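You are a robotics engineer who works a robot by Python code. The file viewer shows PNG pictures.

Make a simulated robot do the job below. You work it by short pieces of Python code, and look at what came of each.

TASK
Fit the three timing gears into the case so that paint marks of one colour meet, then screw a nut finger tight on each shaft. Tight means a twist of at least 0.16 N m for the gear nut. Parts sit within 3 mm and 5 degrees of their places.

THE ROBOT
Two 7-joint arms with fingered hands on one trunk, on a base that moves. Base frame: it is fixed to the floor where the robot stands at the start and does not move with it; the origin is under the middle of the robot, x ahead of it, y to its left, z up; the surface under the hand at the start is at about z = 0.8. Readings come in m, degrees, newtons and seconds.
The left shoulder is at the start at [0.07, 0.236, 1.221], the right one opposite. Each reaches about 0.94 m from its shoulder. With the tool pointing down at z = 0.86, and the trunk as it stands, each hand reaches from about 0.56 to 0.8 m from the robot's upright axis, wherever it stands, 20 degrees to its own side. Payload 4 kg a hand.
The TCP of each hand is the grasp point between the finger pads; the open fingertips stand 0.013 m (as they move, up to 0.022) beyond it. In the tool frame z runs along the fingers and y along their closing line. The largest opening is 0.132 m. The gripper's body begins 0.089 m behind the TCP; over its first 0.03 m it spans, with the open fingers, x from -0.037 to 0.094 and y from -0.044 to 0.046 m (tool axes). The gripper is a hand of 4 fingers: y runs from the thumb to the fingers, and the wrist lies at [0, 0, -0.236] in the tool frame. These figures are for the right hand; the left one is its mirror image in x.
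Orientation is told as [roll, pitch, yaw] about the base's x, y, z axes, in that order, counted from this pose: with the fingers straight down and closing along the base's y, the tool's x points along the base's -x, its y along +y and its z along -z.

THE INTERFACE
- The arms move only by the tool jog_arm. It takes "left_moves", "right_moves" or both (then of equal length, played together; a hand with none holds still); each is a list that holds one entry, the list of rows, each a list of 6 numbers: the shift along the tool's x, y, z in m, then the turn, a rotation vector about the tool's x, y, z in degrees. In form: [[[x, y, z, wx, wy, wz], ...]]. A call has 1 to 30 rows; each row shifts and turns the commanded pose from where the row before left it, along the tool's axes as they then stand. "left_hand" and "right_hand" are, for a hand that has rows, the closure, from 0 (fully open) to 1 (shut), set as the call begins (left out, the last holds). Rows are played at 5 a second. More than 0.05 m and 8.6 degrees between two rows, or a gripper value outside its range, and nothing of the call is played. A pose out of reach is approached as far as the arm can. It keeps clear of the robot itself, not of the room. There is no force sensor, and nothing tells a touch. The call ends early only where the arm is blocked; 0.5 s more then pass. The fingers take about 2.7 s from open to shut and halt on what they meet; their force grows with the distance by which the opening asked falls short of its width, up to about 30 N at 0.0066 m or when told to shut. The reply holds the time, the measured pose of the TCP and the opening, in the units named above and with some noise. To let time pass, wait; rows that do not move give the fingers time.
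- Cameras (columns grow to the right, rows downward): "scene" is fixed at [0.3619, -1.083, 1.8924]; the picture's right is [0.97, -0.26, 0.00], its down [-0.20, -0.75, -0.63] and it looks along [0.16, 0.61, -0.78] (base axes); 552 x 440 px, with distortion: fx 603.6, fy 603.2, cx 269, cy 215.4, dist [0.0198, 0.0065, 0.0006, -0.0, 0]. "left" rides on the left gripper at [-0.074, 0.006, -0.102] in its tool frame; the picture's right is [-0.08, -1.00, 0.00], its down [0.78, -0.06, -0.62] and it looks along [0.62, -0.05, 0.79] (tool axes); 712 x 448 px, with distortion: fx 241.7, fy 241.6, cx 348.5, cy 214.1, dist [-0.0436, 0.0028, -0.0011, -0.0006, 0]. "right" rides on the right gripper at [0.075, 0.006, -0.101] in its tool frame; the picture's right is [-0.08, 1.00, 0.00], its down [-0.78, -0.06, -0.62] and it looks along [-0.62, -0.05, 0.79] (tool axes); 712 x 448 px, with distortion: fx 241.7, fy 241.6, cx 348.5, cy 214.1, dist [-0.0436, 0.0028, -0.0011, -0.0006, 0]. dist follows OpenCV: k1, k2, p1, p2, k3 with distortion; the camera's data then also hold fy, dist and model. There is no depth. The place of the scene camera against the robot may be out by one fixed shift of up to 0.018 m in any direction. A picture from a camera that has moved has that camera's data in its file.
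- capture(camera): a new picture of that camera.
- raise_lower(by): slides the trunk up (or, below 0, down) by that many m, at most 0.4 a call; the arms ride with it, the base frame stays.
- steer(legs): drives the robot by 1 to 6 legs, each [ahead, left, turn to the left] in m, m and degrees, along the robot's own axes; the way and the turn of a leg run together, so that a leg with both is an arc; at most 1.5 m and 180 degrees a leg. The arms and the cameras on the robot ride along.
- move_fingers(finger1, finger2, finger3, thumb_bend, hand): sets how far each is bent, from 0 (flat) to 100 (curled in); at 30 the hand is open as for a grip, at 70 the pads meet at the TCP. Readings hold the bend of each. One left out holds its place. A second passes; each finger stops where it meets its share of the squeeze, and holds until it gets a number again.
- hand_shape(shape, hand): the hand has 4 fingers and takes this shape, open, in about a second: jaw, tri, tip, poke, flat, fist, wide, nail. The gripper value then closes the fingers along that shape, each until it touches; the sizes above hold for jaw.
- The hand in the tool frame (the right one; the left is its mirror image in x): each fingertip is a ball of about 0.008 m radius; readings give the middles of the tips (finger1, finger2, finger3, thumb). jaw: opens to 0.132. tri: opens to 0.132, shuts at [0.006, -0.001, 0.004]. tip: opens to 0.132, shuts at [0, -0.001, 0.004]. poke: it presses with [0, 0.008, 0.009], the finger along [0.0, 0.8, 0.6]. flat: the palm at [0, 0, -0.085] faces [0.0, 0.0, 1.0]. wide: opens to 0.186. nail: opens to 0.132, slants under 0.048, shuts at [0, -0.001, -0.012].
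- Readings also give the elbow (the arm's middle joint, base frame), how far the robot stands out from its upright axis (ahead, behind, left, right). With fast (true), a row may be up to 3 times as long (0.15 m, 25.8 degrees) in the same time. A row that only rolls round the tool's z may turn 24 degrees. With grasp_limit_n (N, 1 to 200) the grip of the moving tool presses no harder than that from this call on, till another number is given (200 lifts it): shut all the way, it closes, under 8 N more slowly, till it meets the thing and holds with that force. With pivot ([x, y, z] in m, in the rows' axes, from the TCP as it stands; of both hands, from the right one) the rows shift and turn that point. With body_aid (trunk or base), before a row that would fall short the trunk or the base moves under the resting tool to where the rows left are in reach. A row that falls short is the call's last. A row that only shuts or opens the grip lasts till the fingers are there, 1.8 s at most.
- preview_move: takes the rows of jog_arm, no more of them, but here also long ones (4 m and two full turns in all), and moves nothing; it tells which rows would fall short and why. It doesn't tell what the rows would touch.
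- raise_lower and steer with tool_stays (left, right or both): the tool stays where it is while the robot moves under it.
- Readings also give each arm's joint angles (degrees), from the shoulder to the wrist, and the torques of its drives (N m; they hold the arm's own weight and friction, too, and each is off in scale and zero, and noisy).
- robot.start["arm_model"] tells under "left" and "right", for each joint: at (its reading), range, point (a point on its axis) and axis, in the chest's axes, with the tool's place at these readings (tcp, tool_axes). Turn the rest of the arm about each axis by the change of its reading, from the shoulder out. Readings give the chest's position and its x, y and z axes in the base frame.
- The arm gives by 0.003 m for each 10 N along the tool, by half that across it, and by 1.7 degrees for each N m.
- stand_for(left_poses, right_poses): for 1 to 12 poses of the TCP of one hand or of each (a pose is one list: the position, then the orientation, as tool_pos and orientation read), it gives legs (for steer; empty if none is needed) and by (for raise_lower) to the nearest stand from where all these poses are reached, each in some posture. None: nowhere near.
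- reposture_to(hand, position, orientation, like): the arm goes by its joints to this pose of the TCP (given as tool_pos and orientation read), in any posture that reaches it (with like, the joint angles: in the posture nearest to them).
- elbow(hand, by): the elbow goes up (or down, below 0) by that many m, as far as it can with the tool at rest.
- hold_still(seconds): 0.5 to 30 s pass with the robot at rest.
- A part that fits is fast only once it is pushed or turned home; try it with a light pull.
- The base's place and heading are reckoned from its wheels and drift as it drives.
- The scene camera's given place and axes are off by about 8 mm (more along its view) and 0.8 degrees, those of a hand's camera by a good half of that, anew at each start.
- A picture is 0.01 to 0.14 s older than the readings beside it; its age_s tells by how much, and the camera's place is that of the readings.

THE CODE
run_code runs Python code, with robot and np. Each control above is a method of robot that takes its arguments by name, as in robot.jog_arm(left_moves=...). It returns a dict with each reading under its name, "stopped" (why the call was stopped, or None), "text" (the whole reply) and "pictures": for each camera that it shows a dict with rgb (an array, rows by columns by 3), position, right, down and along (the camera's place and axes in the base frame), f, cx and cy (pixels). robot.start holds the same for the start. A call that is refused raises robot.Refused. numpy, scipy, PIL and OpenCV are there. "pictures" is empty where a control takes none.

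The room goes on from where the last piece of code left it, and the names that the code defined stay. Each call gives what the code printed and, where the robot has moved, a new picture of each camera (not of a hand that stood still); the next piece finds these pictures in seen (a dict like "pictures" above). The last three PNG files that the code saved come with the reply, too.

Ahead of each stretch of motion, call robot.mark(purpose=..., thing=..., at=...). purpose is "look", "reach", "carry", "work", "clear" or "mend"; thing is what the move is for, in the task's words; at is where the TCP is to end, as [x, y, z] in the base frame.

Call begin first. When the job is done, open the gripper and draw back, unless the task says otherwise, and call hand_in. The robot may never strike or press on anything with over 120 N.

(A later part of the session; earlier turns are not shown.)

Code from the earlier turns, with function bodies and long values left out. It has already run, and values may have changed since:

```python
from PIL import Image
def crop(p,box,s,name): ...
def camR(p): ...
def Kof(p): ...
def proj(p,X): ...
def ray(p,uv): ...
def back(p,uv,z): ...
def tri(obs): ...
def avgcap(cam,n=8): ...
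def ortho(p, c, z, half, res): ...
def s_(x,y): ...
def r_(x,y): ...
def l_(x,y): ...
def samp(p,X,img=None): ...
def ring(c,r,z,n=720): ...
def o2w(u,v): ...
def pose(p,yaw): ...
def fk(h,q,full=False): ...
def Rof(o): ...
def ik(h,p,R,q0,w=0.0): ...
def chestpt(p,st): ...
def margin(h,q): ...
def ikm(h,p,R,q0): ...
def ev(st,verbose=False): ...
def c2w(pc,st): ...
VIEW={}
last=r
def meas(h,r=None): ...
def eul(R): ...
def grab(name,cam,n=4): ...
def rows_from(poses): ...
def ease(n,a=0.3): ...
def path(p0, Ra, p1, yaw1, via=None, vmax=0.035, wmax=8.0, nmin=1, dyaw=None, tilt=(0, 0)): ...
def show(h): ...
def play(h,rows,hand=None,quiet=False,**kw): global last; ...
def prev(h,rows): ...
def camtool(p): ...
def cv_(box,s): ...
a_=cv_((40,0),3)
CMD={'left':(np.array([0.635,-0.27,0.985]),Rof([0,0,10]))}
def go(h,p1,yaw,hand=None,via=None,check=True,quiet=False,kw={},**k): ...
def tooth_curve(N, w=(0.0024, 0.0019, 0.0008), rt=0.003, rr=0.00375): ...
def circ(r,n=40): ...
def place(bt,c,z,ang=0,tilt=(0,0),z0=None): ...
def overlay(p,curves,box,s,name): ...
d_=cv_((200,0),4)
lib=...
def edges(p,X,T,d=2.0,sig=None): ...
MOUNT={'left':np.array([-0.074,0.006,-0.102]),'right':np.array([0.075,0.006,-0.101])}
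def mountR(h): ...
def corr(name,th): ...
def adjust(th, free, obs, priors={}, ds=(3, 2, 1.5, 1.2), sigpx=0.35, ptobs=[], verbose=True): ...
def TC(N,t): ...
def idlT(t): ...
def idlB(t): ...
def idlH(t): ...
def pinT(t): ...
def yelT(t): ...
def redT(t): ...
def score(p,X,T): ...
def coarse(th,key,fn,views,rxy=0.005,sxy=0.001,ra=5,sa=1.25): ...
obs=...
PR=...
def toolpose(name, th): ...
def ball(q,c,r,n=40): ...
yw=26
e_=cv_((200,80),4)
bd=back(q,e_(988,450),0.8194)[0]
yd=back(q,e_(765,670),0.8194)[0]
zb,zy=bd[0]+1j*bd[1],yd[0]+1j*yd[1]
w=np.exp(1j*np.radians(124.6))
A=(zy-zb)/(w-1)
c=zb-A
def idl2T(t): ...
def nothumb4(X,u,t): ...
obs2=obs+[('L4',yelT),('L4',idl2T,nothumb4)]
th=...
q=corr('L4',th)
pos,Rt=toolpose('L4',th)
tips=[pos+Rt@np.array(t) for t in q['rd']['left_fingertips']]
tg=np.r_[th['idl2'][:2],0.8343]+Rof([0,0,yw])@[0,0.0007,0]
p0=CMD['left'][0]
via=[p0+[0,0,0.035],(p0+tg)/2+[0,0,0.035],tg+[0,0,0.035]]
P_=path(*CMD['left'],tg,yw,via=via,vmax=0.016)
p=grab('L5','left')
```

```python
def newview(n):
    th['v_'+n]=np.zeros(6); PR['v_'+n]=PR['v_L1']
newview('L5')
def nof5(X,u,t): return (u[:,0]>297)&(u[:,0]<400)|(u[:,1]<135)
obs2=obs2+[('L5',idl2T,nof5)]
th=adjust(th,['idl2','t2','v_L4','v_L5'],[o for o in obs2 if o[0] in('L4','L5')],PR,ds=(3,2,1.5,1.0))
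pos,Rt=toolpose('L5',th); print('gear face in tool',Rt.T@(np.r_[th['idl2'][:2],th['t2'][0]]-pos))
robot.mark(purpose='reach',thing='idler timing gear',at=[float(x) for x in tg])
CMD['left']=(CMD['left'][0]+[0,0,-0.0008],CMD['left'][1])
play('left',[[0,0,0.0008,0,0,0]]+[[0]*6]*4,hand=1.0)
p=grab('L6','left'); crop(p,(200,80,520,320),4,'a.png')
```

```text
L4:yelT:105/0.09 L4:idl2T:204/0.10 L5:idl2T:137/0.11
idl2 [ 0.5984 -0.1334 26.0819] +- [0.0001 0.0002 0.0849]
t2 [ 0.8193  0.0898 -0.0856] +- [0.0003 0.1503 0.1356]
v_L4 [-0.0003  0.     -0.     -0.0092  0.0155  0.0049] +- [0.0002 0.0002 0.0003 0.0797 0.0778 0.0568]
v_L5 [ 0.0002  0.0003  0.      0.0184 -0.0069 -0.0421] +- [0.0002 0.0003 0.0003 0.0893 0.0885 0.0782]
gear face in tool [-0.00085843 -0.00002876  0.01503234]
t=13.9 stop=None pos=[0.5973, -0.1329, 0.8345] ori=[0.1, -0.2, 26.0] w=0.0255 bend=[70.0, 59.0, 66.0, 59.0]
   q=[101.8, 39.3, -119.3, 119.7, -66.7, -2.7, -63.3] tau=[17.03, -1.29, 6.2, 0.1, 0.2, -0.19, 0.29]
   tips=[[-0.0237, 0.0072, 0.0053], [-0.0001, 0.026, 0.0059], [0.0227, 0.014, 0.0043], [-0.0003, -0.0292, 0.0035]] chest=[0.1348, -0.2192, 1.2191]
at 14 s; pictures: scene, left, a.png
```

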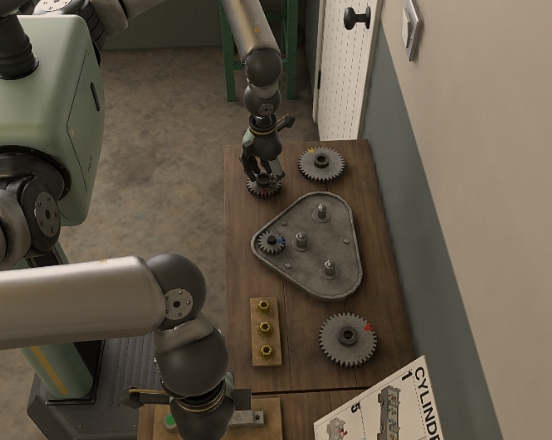

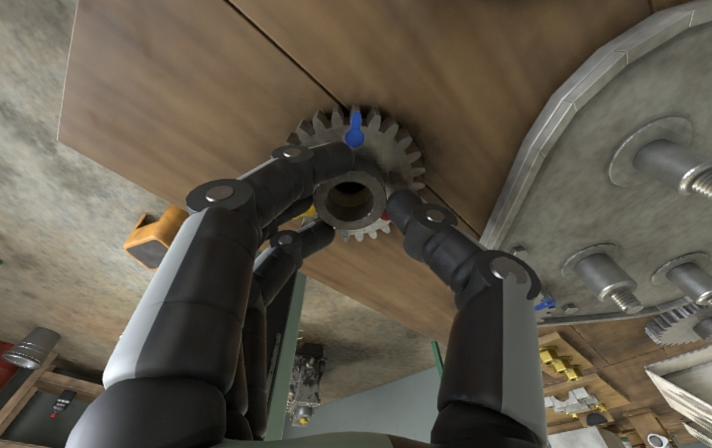

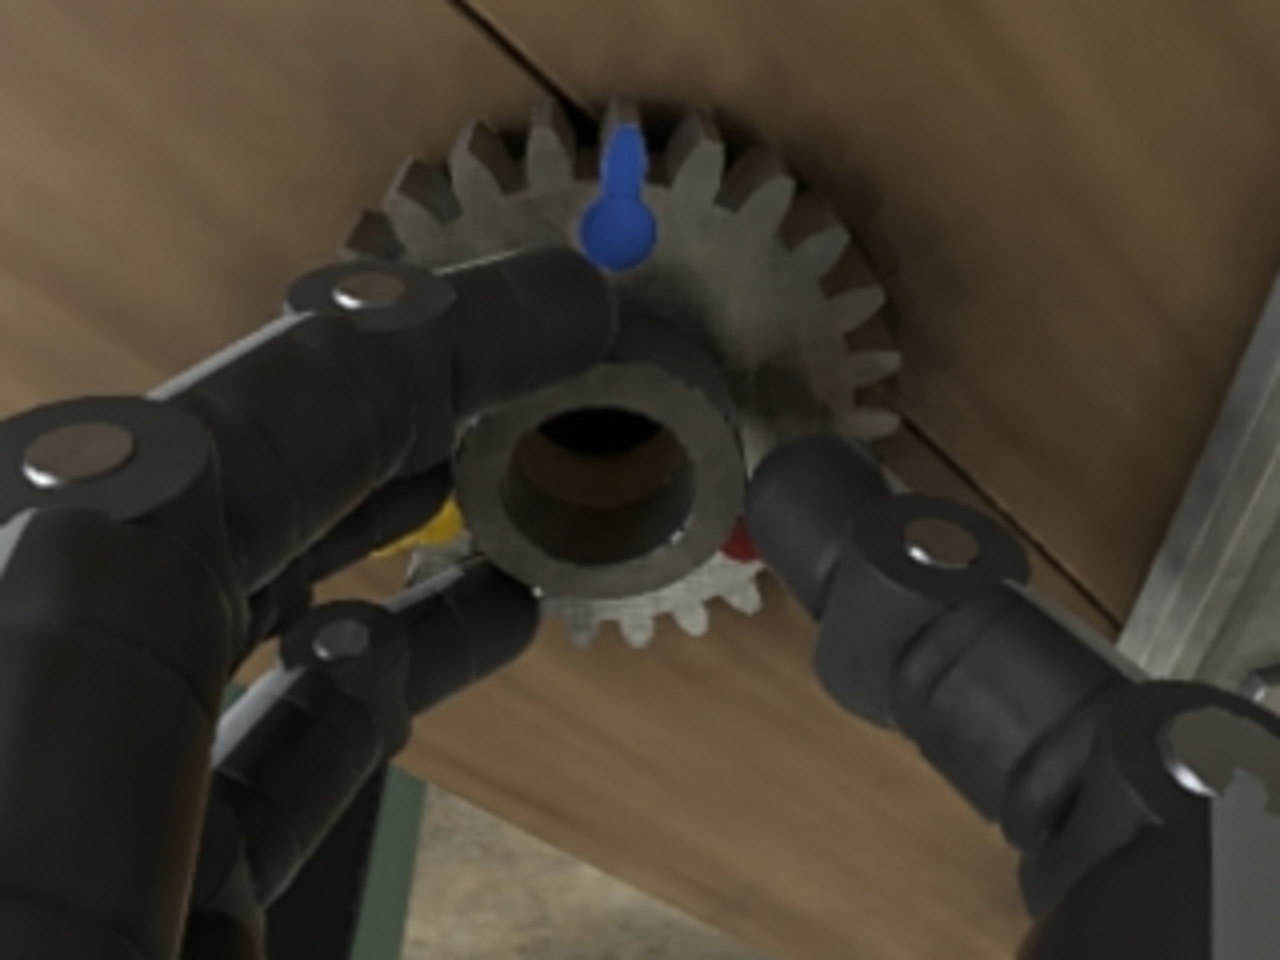

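```python
newview('L6')
def sil(c,r,z0,z1,C,n=12):
    d=np.array(C[:2])-c[:2]; D=np.linalg.norm(d); ph=np.arctan2(d[1],d[0]); al=np.arccos(min(1,r/D))
    zs=np.linspace(z0,z1,n); X=np.vstack([np.c_[np.full(n,c[0]+r*np.cos(ph+s*al)),np.full(n,c[1]+r*np.sin(ph+s*al)),zs] for s in(1,-1)])
    return X,np.tile([0,0,1.],(2*n,1))
def named(n,f): f.__name__=n; return f
th.update({'sI':np.array([0.6342,-0.3305]),'sL':np.array([0.7015,-0.2665]),'sR':np.array([0.671,-0.416]),'rs':np.array([0.012,0.009,0.0105,0.006,0.021]),'zs':np.array([0.8172,0.845,0.857])})
SI={'sI':0,'sL':1,'sR':2}
def shaftS(k,v): C=VIEW[v]['position']; return named(k+'S',lambda t:sil(t[k],t['rs'][SI[k]],t['zs'][0]+0.003,t['zs'][1]-0.004,C))
def studS(k,v): C=VIEW[v]['position']; return named(k+'s',lambda t:sil(t[k],t['rs'][3],t['zs'][1]+0.003,t['zs'][2]-0.002,C,6))
def tipC(k): return named(k+'t',lambda t:place(circ(t['rs'][3],20),t[k],t['zs'][2]))
def bossC(k): return named(k+'b',lambda t:place(circ(t['rs'][4],40),t[k],t['zs'][0]))
def shC(k): return named(k+'c',lambda t:place(circ(t['rs'][SI[k]],30),t[k],t['zs'][1]-0.0015))
def drawsh(v,box,s,name=None):
    cs=[]
    for k in SI: cs+=[shaftS(k,v)(th)[0],np.vstack([tipC(k)(th)[0],studS(k,v)(th)[0]]),bossC(k)(th)[0],shC(k)(th)[0]]
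    return overlay(corr(v,th),cs,box,s,name)
drawsh('L2',(330,0,520,160),7,'a.png'); drawsh('L5',(540,100,712,320),6,'b.png'); drawsh('L3',(540,120,712,290),7,'c.png')
```

```text
at 14 s; pictures: a.png, b.png, c.png
```

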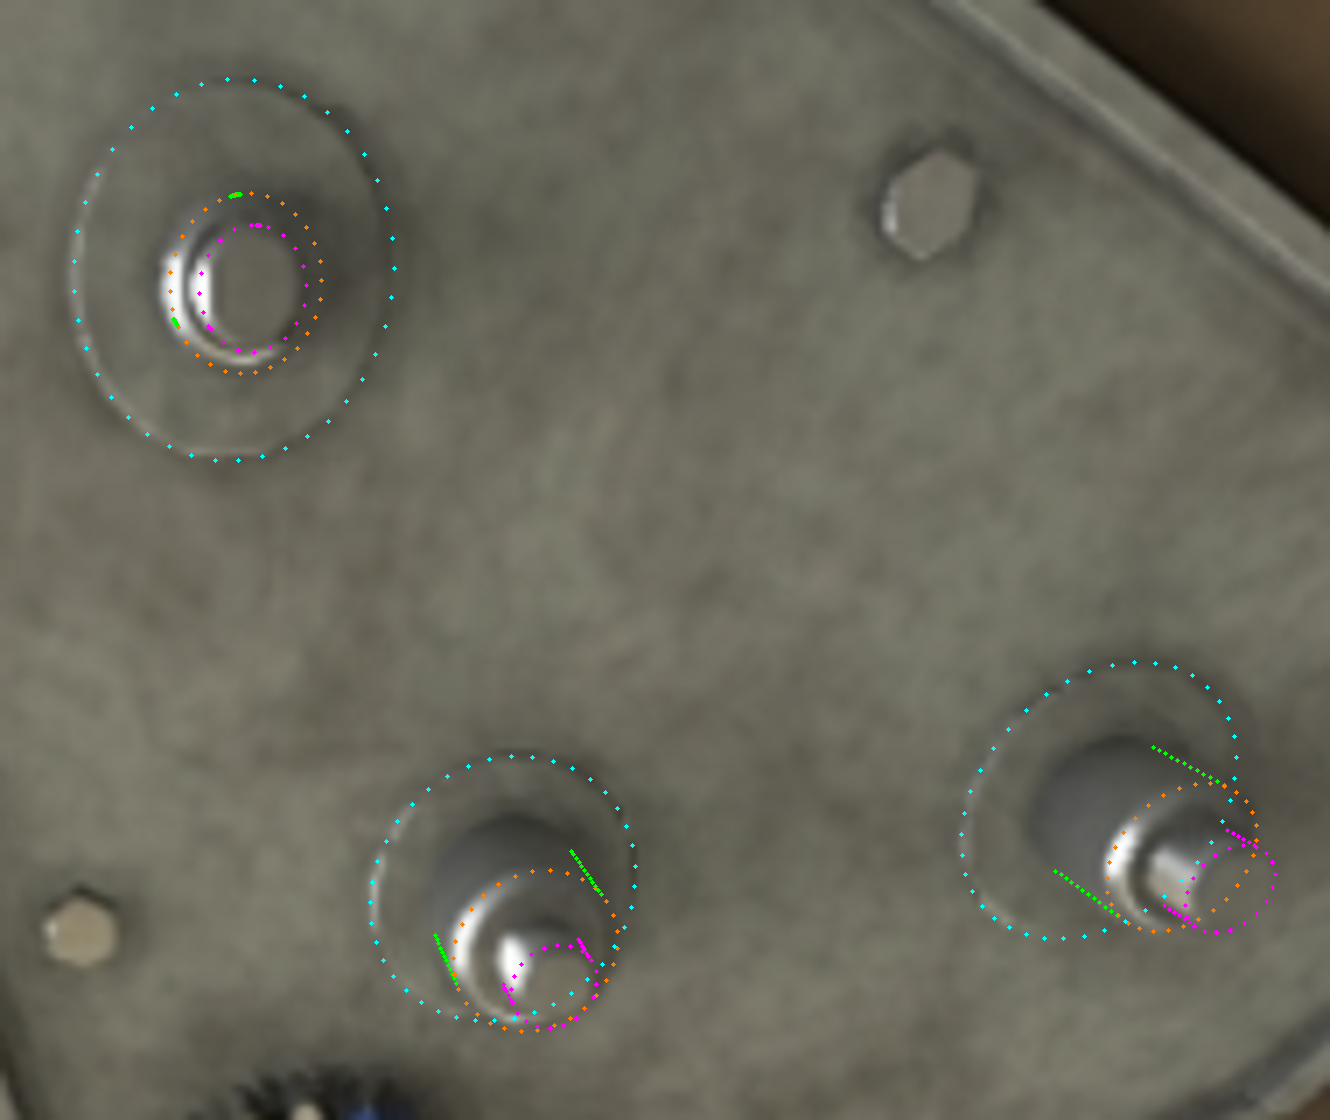

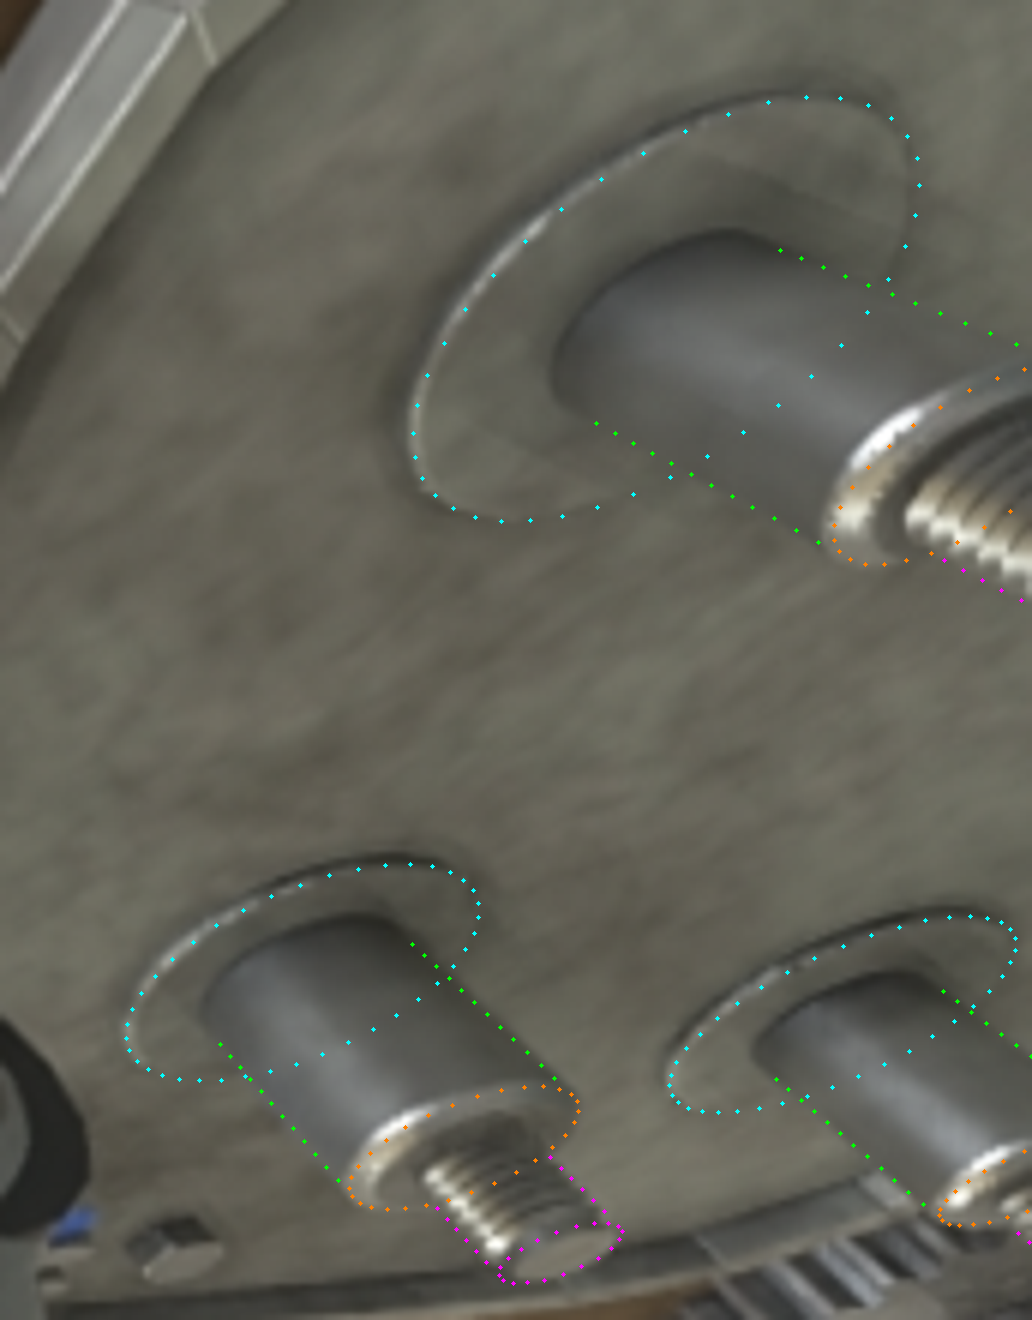

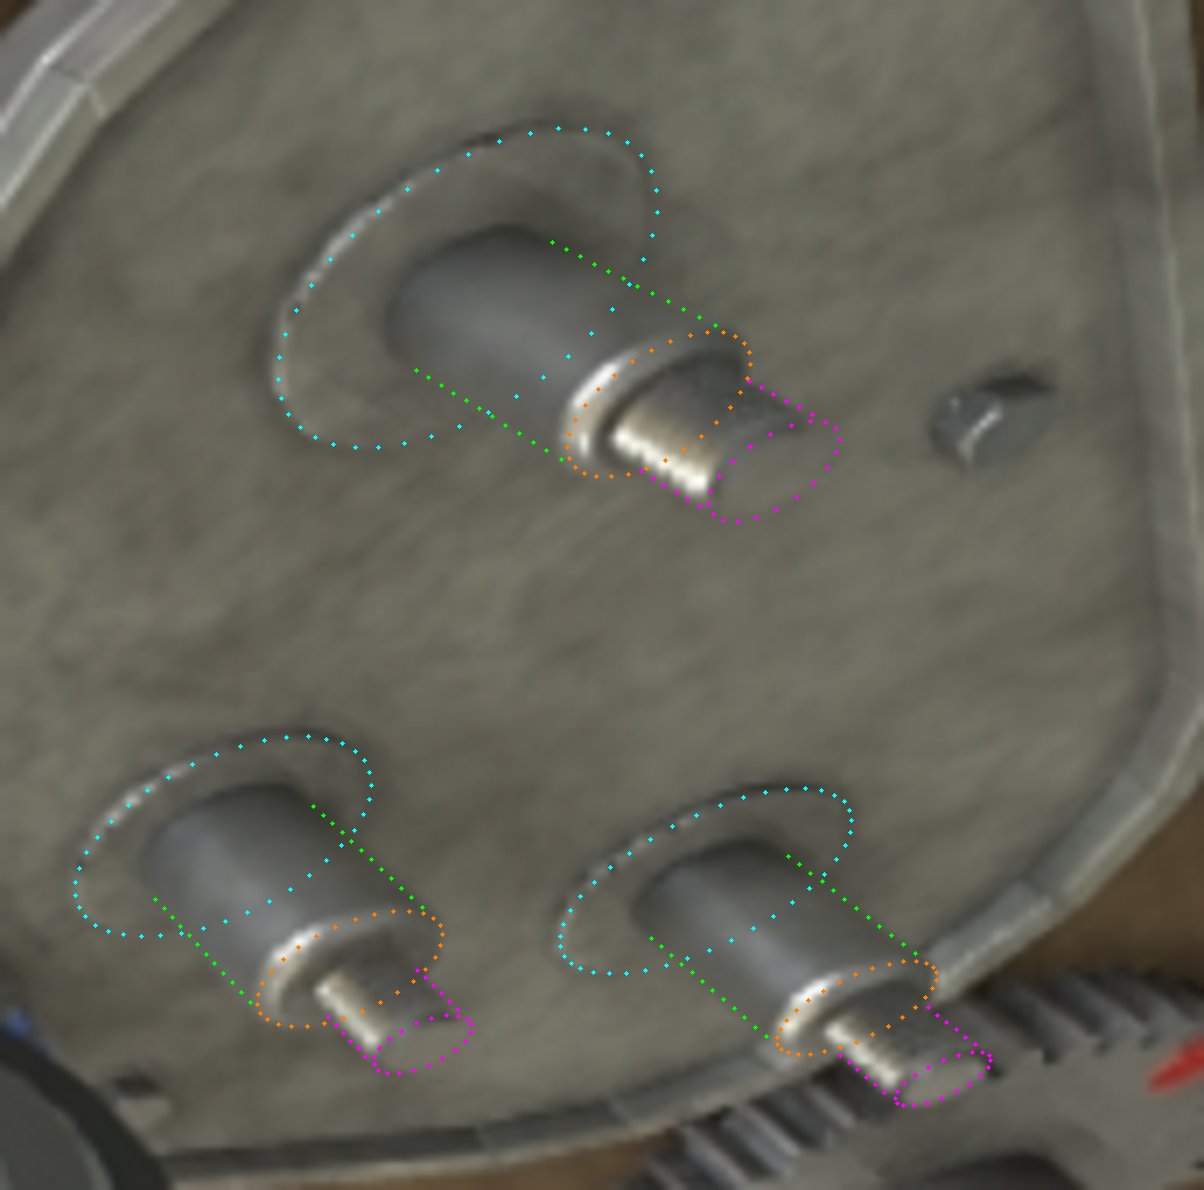

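```python
exec(lib.replace("(b>4)","(b>2)").replace("MOUNT={","MOUNT_unused={").replace("g[ok]/12","g[ok]/8"))
def arc(c,r,z,C,half=80,n=16):
    ph=np.arctan2(C[1]-c[1],C[0]-c[0]); e=np.exp(1j*(ph+np.radians(np.linspace(-half,half,n)))); return place((r*e,1j*e),c,z)
def baseA(k,v): C=VIEW[v]['position']; return named(k+'a',lambda t:arc(t[k],t['rs'][SI[k]],t['zs'][0],C))
th['zs'][2]=0.856
obsS=[]
for v,ks in [('L1',['sI','sL']),('L2',['sI','sR']),('L3',SI),('L4',SI),('L5',SI)]:
    for k in ks: obsS+=[(v,shaftS(k,v)),(v,baseA(k,v))]+([(v,studS(k,v))] if v in('L3','L4','L5') else [])
obsS+=[('L2',tipC('sL')),('L1',tipC('sR')),('L3',tipC('sR')),('L5',tipC('sI'))]
PR['zs']=(np.array([0.8172,0.845,0.856]),np.array([.002,.0005,.002])); PR['rs']=(th['rs'].copy(),0.001)
th=adjust(th,['m_left','idl','zg','pin','zp','yel','red','idl2','t2','sI','sL','sR','rs','zs']+['v_L%d'%i for i in range(1,6)],obs2+obsS,PR,ds=(1.5,1.2,1.0))
def rel(a,b): d=th[b][:2]-th[a][:2]; return round(np.linalg.norm(d)*1000,2),round(np.degrees(np.arctan2(d[1],d[0])),2)
print(rel('pin','sI'),rel('sI','sL'),rel('sI','sR'))
```

```text
L1:idlT:260/0.14 L1:idlB:40/0.07 L1:idlH:39/0.12 L2:idlT:260/0.10 L2:idlB:40/0.12 L2:idlH:40/0.17 L3:idlT:256/0.11 L3:idlB:40/0.18 L3:idlH:39/0.27 L1:pinT:179/0.12 L2:pinT:180/0.11 L1:yelT:146/0.10 L3:yelT:134/0.07 L1:redT:171/0.10 L2:redT:360/0.09 L4:yelT:105/0.12 L4:idl2T:205/0.10 L5:idl2T:140/0.11 L1:sIS:21/0.28 L1:sIa:10/0.09 L1:sLS:12/0.18 L1:sLa:8/0.14 L2:sIS:12/0.52 L2:sIa:14/0.26 L2:sRS:18/0.18 L2:sRa:13/0.25 L3:sIS:19/0.27 L3:sIa:16/0.21 L3:sIs:10/0.29 L3:sLS:10/0.20 L3:sLa:13/0.15 L3:sLs:11/0.32 L3:sRS:21/0.17 L3:sRa:16/0.12 L3:sRs:12/0.18 L4:sIS:24/0.16 L4:sIa:16/0.16 L4:sIs:11/0.18 L4:sLS:10/0.22 L4:sLa:16/0.16 L4:sLs:0/0.00 L4:sRS:9/0.10 L4:sRa:13/0.17 L4:sRs:0/0.00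 L5:sIS:23/0.13 L5:sIa:16/0.13 L5:sIs:7/0.17 L5:sLS:17/0.35 L5:sLa:16/0.14 L5:sLs:3/0.48 L5:sRS:17/0.12 L5:sRa:16/0.07 L5:sRs:0/0.00 L2:sLt:17/0.16 L1:sRt:13/0.18 L3:sRt:12/0.34 L5:sIt:15/0.44
m_left [ 0.0011  0.0001 -0.0002  0.0046  0.0089  0.0597] +- [0.0011 0.002  0.0013 0.0566 0.0637 0.2008]
idl [ 0.6002 -0.0713 27.0643] +- [0.0012 0.0018 0.2058]
zg [0.8195] +- [0.0013]
pin [ 0.5696 -0.3176 -1.5321] +- [0.0011 0.0017 0.2343]
zp [0.8314] +- [0.0013]
yel [ 0.75   -0.1101 98.4596] +- [0.0012 0.0022 0.2062]
red [ 0.6562 -0.5755 18.4788] +- [0.0016 0.002  0.2056]
idl2 [ 0.5985 -0.1336 26.0639] +- [0.0011 0.0018 0.2103]
t2 [ 0.8195  0.1225 -0.0234] +- [0.0013 0.1443 0.1287]
sI [ 0.6343 -0.331 ] +- [0.0011 0.0019]
sL [ 0.7015 -0.2663] +- [0.0011 0.0021]
sR [ 0.6708 -0.4161] +- [0.0013 0.002 ]
rs [0.0124 0.0092 0.0107 0.0056 0.021 ] +- [0.0001 0.0001 0.0001 0.0001 0.001 ]
zs [0.8172 0.845  0.8559] +- [0.0013 0.0005 0.0013]
v_L1 [ 0.      0.0001 -0.0003 -0.1045 -0.0091  0.0279] +- [0.0005 0.0005 0.0003 0.0633 0.0725 0.0482]
v_L2 [-0.     -0.0002  0.0005  0.0635  0.0205 -0.0603] +- [0.0003 0.0003 0.0003 0.0559 0.0692 0.0486]
v_L3 [ 0.0002 -0.0001 -0.0003 -0.0013 -0.0226  0.0249] +- [0.0003 0.0003 0.0003 0.0578 0.0706 0.0484]
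v_L4 [-0.0004 -0.0001  0.0001  0.0233  0.0236  0.0472] +- [0.0003 0.0003 0.0003 0.0592 0.0727 0.0499]
v_L5 [ 0.0002  0.0002 -0.     -0.0025  0.0354 -0.0456] +- [0.0003 0.0003 0.0003 0.0616 0.0772 0.053 ]
(np.float64(66.04), np.float64(-11.67)) (np.float64(93.31), np.float64(43.88)) (np.float64(92.65), np.float64(-66.76))
at 14 s; pictures: none, as the robot has not moved
```

```python
ywI=168.3
tg=np.r_[th['sI'],0.897]-Rof([0,0,ywI])@[-0.0005,-0.0005,0]
p0=CMD['left'][0]
robot.mark(purpose='carry',thing='idler timing gear',at=[float(tg[0]),float(tg[1]),0.846])
go('left',tg,ywI,via=[p0+[0,0,0.07],p0+[0,-0.02,0.10],tg+[0,0,0.03]],wmax=8.4)
p=grab('L7','left'); crop(p,(200,0,520,260),4,'a.png')
```

```text
t=19.0 stop=None pos=[0.6335, -0.3334, 0.8977] ori=[0.0, -0.2, 168.4] w=0.0 bend=[74.0, 67.0, 74.0, 70.0]
   q=[104.7, 8.2, -111.9, 91.7, -69.8, 14.0, 84.9] tau=[20.38, 1.71, 6.57, -1.64, 0.23, -0.2, 0.21]
   tips=[[-0.0224, -0.0019, 0.0027], [-0.0007, 0.0113, 0.0088], [0.0233, -0.0023, 0.0033], [-0.0008, -0.0006, 0.0005]] chest=[0.135, -0.2194, 1.221]
rows 23
at 19 s; pictures: scene, left, a.png
```

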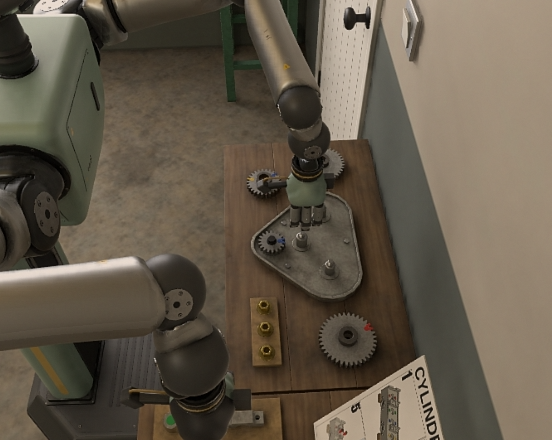

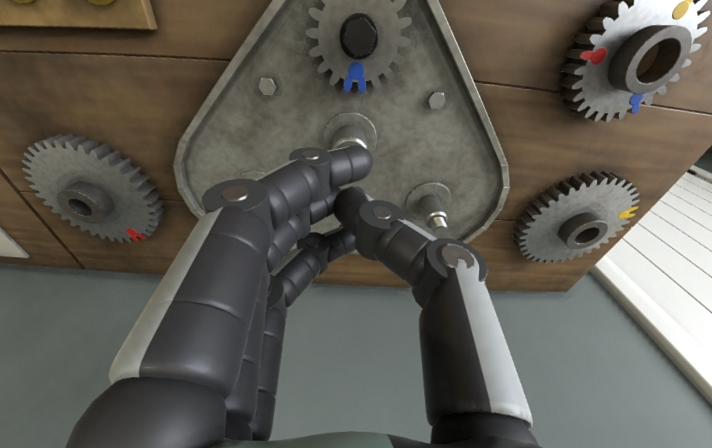

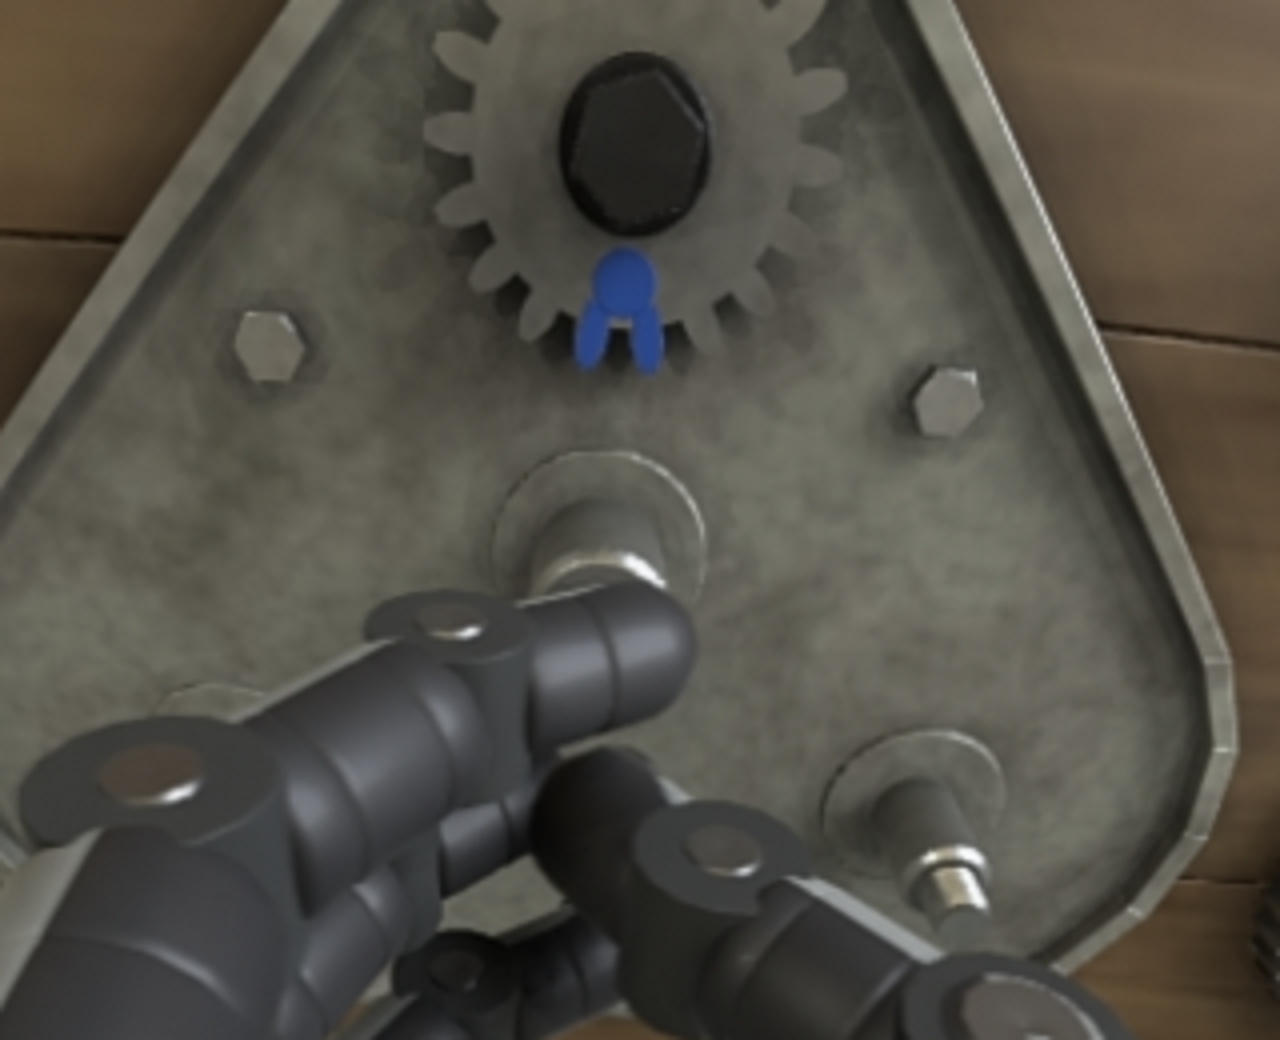

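```python
newview('L7')
q=corr('L7',th)
overlay(q,[idl2T(th)[0],pinT(th)[0],yelT(th)[0],redT(th)[0]],(0,0,712,280),2.4,'a.png')
obs7=[('L7',pinT),('L7',yelT),('L7',redT),('L7',shaftS('sL','L7')),('L7',baseA('sL','L7')),('L7',baseA('sI','L7'))]
th=adjust(th,['v_L7'],obs7[:3],{'v_L7':(0,np.array([.003]*3+[.2]*3))},ds=(5,4,3,2,1.5))
overlay(corr('L7',th),[idl2T(th)[0],pinT(th)[0],yelT(th)[0],redT(th)[0]],(0,0,712,280),2.4,'b.png')
```

```text
L7:pinT:65/0.85 L7:yelT:360/0.26 L7:redT:235/0.55
v_L7 [ 0.0011 -0.0011  0.0009  0.1846 -0.1408 -0.2567] +- [0.0002 0.0002 0.0002 0.0299 0.0627 0.0214]
at 19 s; pictures: a.png, b.png
```

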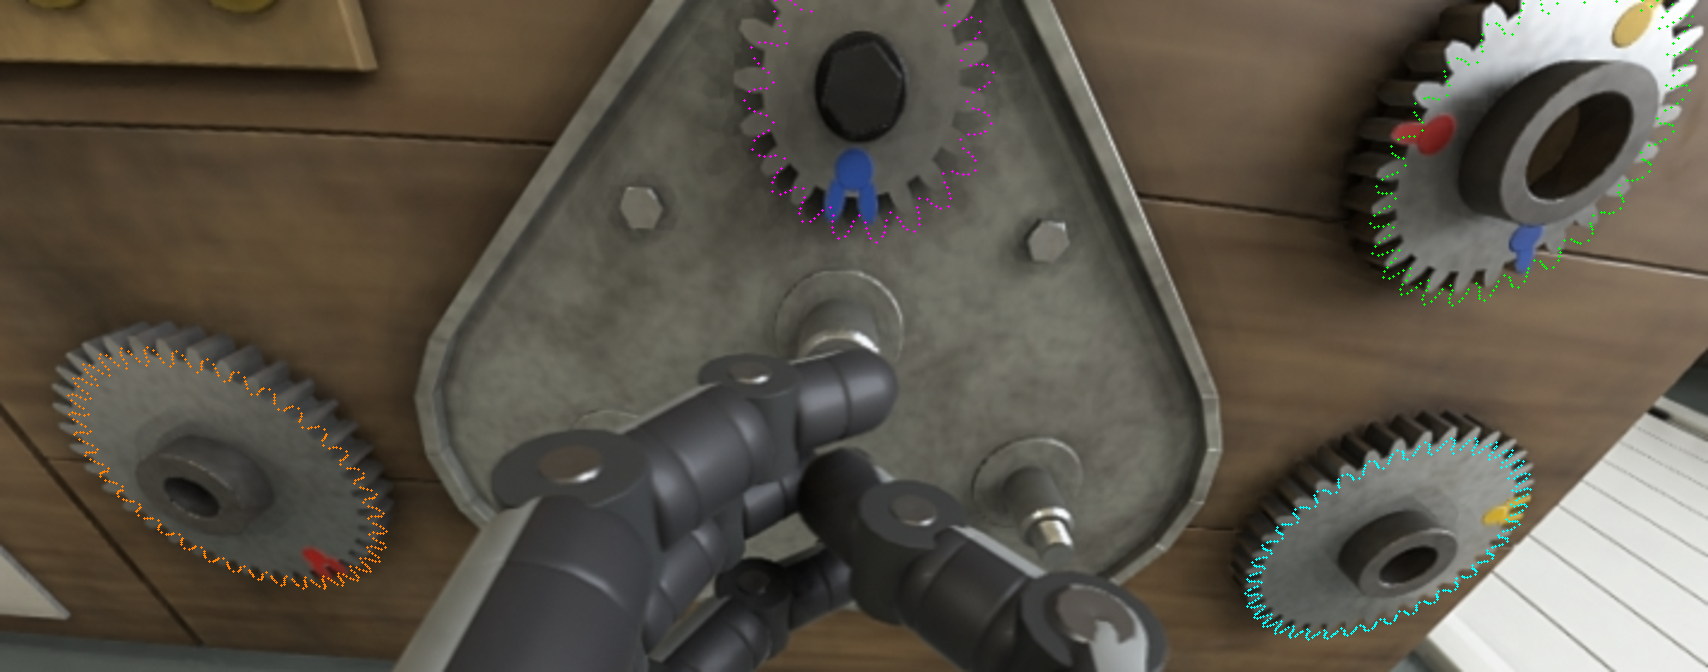

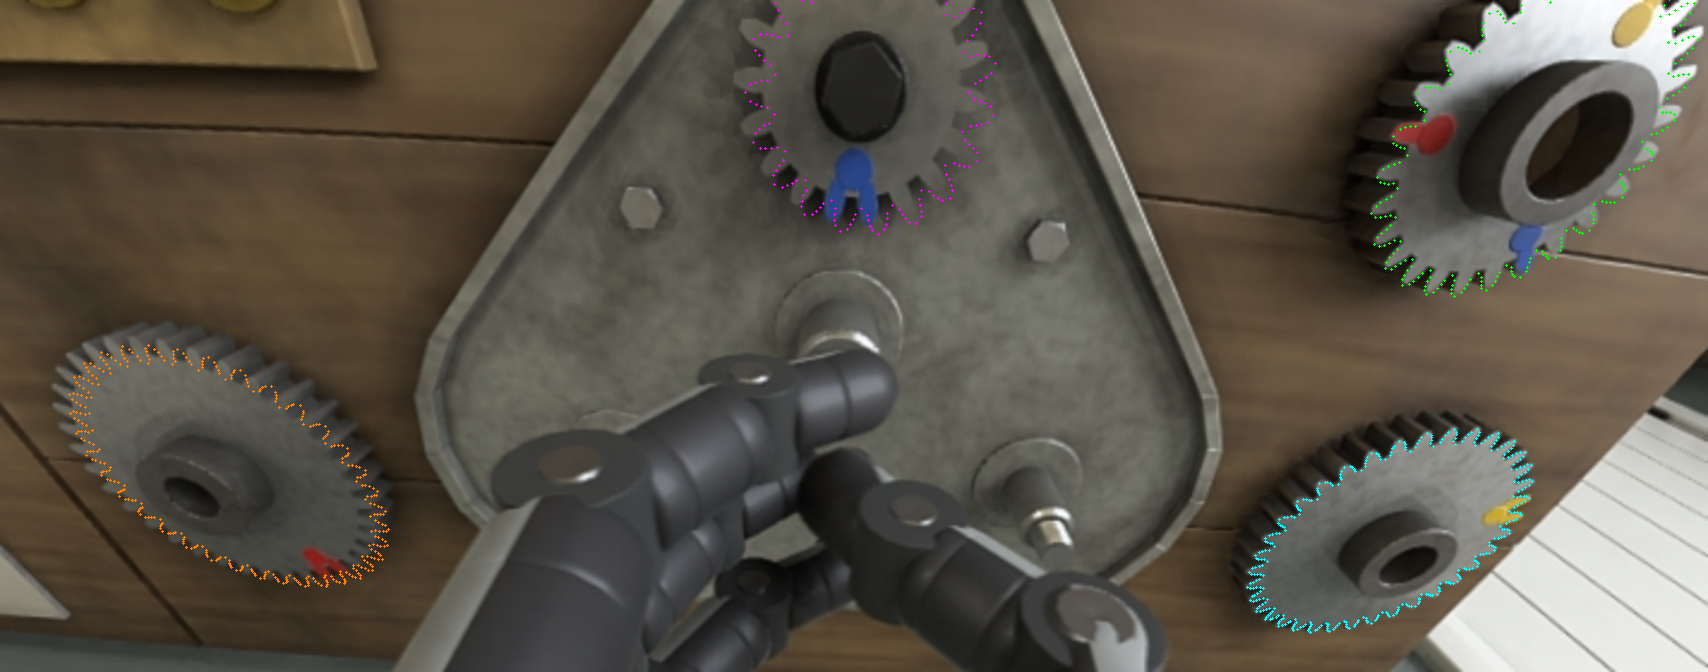

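```python
f_=cv_((200,0),4); g_=cv_((0,0),2.4)
def pol(c,r,a,z): return np.array([[c[0]+r*np.cos(np.radians(a)),c[1]+r*np.sin(np.radians(a)),z]])
pto=[('L7',lambda t:pol(t['pin'],0.018,t['pin'][2]-10,t['zp'][0]),f_(624,283),0.5),
('L7',lambda t:pol(t['pin'],0.030,t['pin'][2],t['zp'][0]),f_(651,374),0.5),
('L7',lambda t:pol(t['pin'],0.030,t['pin'][2]-20,t['zp'][0]),f_(586,370),0.5),
('L7',lambda t:pol(t['yel'],0,0,t['zg'][0]+0.014),g_(1408,566),1),
('L7',lambda t:pol(t['red'],0,0,t['zg'][0]+0.014),g_(191,496),1),
('L7',lambda t:pol(t['sL'],0,0,t['zs'][2]),f_(966,922),1.5)]
th=adjust(th,['v_L7'],[],{'v_L7':(0,np.array([.005]*3+[.1]*3))},ds=(1,),ptobs=pto)
th=adjust(th,['v_L7'],obs7,{'v_L7':(0,np.array([.005]*3+[.1]*3))},ds=(2,1.5,1.2))
overlay(corr('L7',th),[idl2T(th)[0],pinT(th)[0],yelT(th)[0],redT(th)[0]],(0,0,712,280),2.4,'b.png')
```

```text
v_L7 [ 0.0049  0.0012 -0.0007  0.0157 -0.0166  0.0161] +- [0.0003 0.0003 0.0006 0.0856 0.099  0.0776]
L7:pinT:123/0.22 L7:yelT:360/0.10 L7:redT:357/0.09 L7:sLS:21/0.36 L7:sLa:16/0.09 L7:sIa:14/0.32
v_L7 [ 0.0048  0.0013 -0.0005  0.0711  0.0051 -0.0299] +- [0.0001 0.0001 0.0001 0.0124 0.037  0.0091]
at 19 s; pictures: b.png
```

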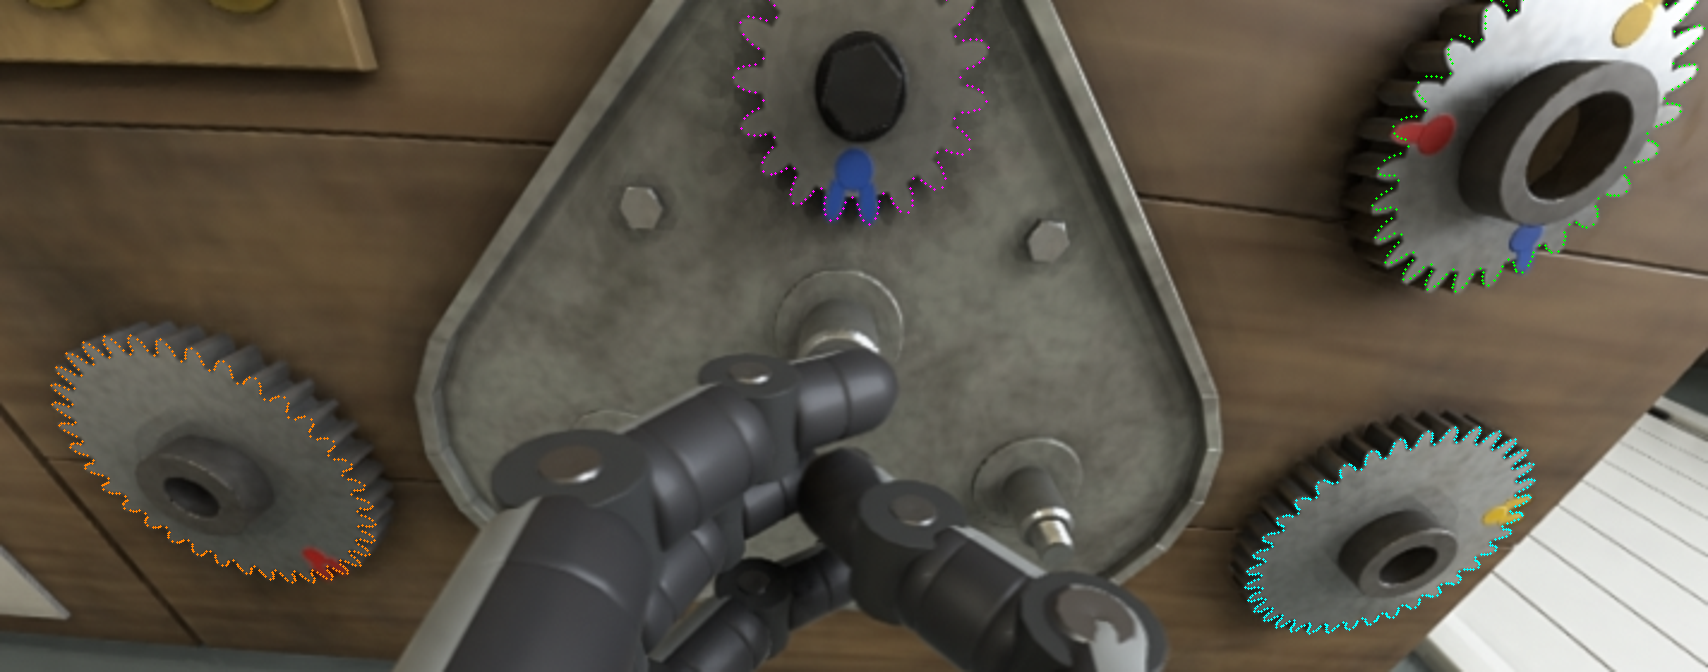

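```python
th['idl3']=th['idl2'].copy()
def idl3T(t): g=t['idl3']; return place(TC(26,t),g[:2],t['zg'][0],g[2])
def idl3B(t): g=t['idl3']; return place(circ(t['rI'][0]),g[:2],t['zg'][0]+t['hub'][0])
th=adjust(th,['idl3'],[('L7',idl3T),('L7',idl3B)],PR,ds=(2.5,1.5,1.2))
obsAll=obs2+obsS+obs7+[('L7',idl3T),('L7',idl3B)]
PR['zs']=(np.array([0.8172,0.845,0.856]),np.array([.01,.01,.01]))
FREE=['m_left','idl','zg','pin','zp','yel','red','idl2','t2','idl3','sI','sL','sR','zs']
th=adjust(th,FREE+['v_L%d'%i for i in (1,2,3,4,5,7)],obsAll,PR,ds=(1.2,1.0))
print(rel('pin','sI'),rel('sI','sL'),rel('sI','sR'))
ims=[]
for v in ['L5','L6','L7']:
    q=corr(v,th); pos,Rt=toolpose(v,th); print(v,pos,eul(Rt),q['rd']['left_tool_pos'],q['rd']['left_orientation'])
    ims.append(overlay(q,[ball(q,pos+Rt@np.array(t),0.008)[0] for t in q['rd']['left_fingertips']],(230,130,480,260),5,None))
Image.fromarray(np.vstack(ims)).save('a.png')
```

```text
L7:idl3T:198/0.09 L7:idl3B:40/0.35
idl3 [ 0.5992 -0.1333 26.8917] +- [0.     0.     0.0541]
L1:idlT:260/0.13 L1:idlB:40/0.07 L1:idlH:39/0.11 L2:idlT:260/0.10 L2:idlB:40/0.12 L2:idlH:40/0.17 L3:idlT:256/0.12 L3:idlB:40/0.18 L3:idlH:39/0.28 L1:pinT:179/0.12 L2:pinT:180/0.12 L1:yelT:146/0.10 L3:yelT:134/0.08 L1:redT:171/0.12 L2:redT:360/0.09 L4:yelT:105/0.12 L4:idl2T:205/0.10 L5:idl2T:140/0.11 L1:sIS:21/0.23 L1:sIa:11/0.16 L1:sLS:12/0.18 L1:sLa:8/0.15 L2:sIS:13/0.64 L2:sIa:13/0.19 L2:sRS:17/0.21 L2:sRa:14/0.25 L3:sIS:19/0.30 L3:sIa:16/0.21 L3:sIs:10/0.27 L3:sLS:9/0.16 L3:sLa:14/0.16 L3:sLs:11/0.33 L3:sRS:21/0.18 L3:sRa:16/0.12 L3:sRs:12/0.23 L4:sIS:24/0.18 L4:sIa:16/0.15 L4:sIs:12/0.29 L4:sLS:10/0.22 L4:sLa:16/0.16 L4:sLs:0/0.00 L4:sRS:10/0.10 L4:sRa:13/0.14 L4:sRs:0/0.00 L5:sIS:23/0.14 L5:sIa:16/0.17 L5:sIs:7/0.17 L5:sLS:15/0.31 L5:sLa:16/0.15 L5:sLs:4/0.75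 L5:sRS:17/0.13 L5:sRa:16/0.09 L5:sRs:0/0.00 L2:sLt:16/0.16 L1:sRt:13/0.22 L3:sRt:13/0.41 L5:sIt:15/0.38 L7:pinT:123/0.24 L7:yelT:360/0.10 L7:redT:357/0.09 L7:sLS:21/0.35 L7:sLa:16/0.13 L7:sIa:14/0.23 L7:idl3T:198/0.09 L7:idl3B:40/0.34
m_left [ 0.0034 -0.0006 -0.0001  0.0365 -0.0006  0.1793] +- [0.0003 0.0003 0.0028 0.047  0.0526 0.1131]
idl [ 0.5985 -0.0726 26.949 ] +- [0.0004 0.0003 0.1193]
zg [0.8195] +- [0.0028]
pin [ 0.5674 -0.3187 -1.6293] +- [0.0003 0.0003 0.1346]
zp [0.8315] +- [0.0028]
yel [ 0.7482 -0.1116 98.3466] +- [0.0004 0.0004 0.1132]
red [ 0.6534 -0.5769 18.3545] +- [0.0007 0.0004 0.1128]
idl2 [ 0.5967 -0.1349 25.9541] +- [0.0004 0.0003 0.1235]
t2 [ 0.8193  0.0998 -0.0291] +- [0.0028 0.142  0.1246]
idl3 [ 0.5974 -0.1344 26.7518] +- [0.0004 0.0003 0.122 ]
sI [ 0.6321 -0.3323] +- [0.0003 0.0003]
sL [ 0.6994 -0.2677] +- [0.0003 0.0003]
sR [ 0.6684 -0.4174] +- [0.0004 0.0004]
zs [0.8172 0.845  0.8558] +- [0.0028 0.01   0.0028]
v_L1 [-0.0001 -0.0005  0.0001 -0.1333 -0.0051  0.0236] +- [0.0004 0.0004 0.0003 0.0557 0.0667 0.0435]
v_L2 [-0.0001 -0.0003  0.0006  0.0668  0.0288 -0.063 ] +- [0.0003 0.0003 0.0002 0.0498 0.0649 0.0437]
v_L3 [ 0.0002  0.0002 -0.0003  0.0106 -0.0039  0.0368] +- [0.0003 0.0003 0.0003 0.054  0.068  0.0448]
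v_L4 [-0.0004  0.0002 -0.      0.026   0.032   0.0609] +- [0.0003 0.0003 0.0003 0.0562 0.071  0.0464]
v_L5 [ 0.0001  0.0005 -0.0001  0.0113  0.0494 -0.0368] +- [0.0003 0.0003 0.0003 0.0589 0.0757 0.0503]
v_L7 [ 0.0003 -0.     -0.0003  0.0285  0.0255 -0.0405] +- [0.0005 0.0005 0.0002 0.0514 0.0597 0.0439]
(np.float64(66.08), np.float64(-11.82)) (np.float64(93.3), np.float64(43.81)) (np.float64(92.56), np.float64(-66.87))
L5 [ 0.59748096 -0.13362461  0.83435384] [ 0.16818012 -0.1261527  25.99618624] [0.5973, -0.1332, 0.835] [0.1, -0.2, 26.0]
L6 [ 0.59742031 -0.13392605  0.8338673 ] [ 0.10356663 -0.17296032 26.03820462] [0.5973, -0.1329, 0.8345] [0.1, -0.2, 26.0]
L7 [ 0.63379744 -0.33349676  0.89698841] [ -0.10259858  -0.187567   168.50819727] [0.6335, -0.3334, 0.8977] [0.0, -0.2, 168.4]
at 19 s; pictures: a.png
```

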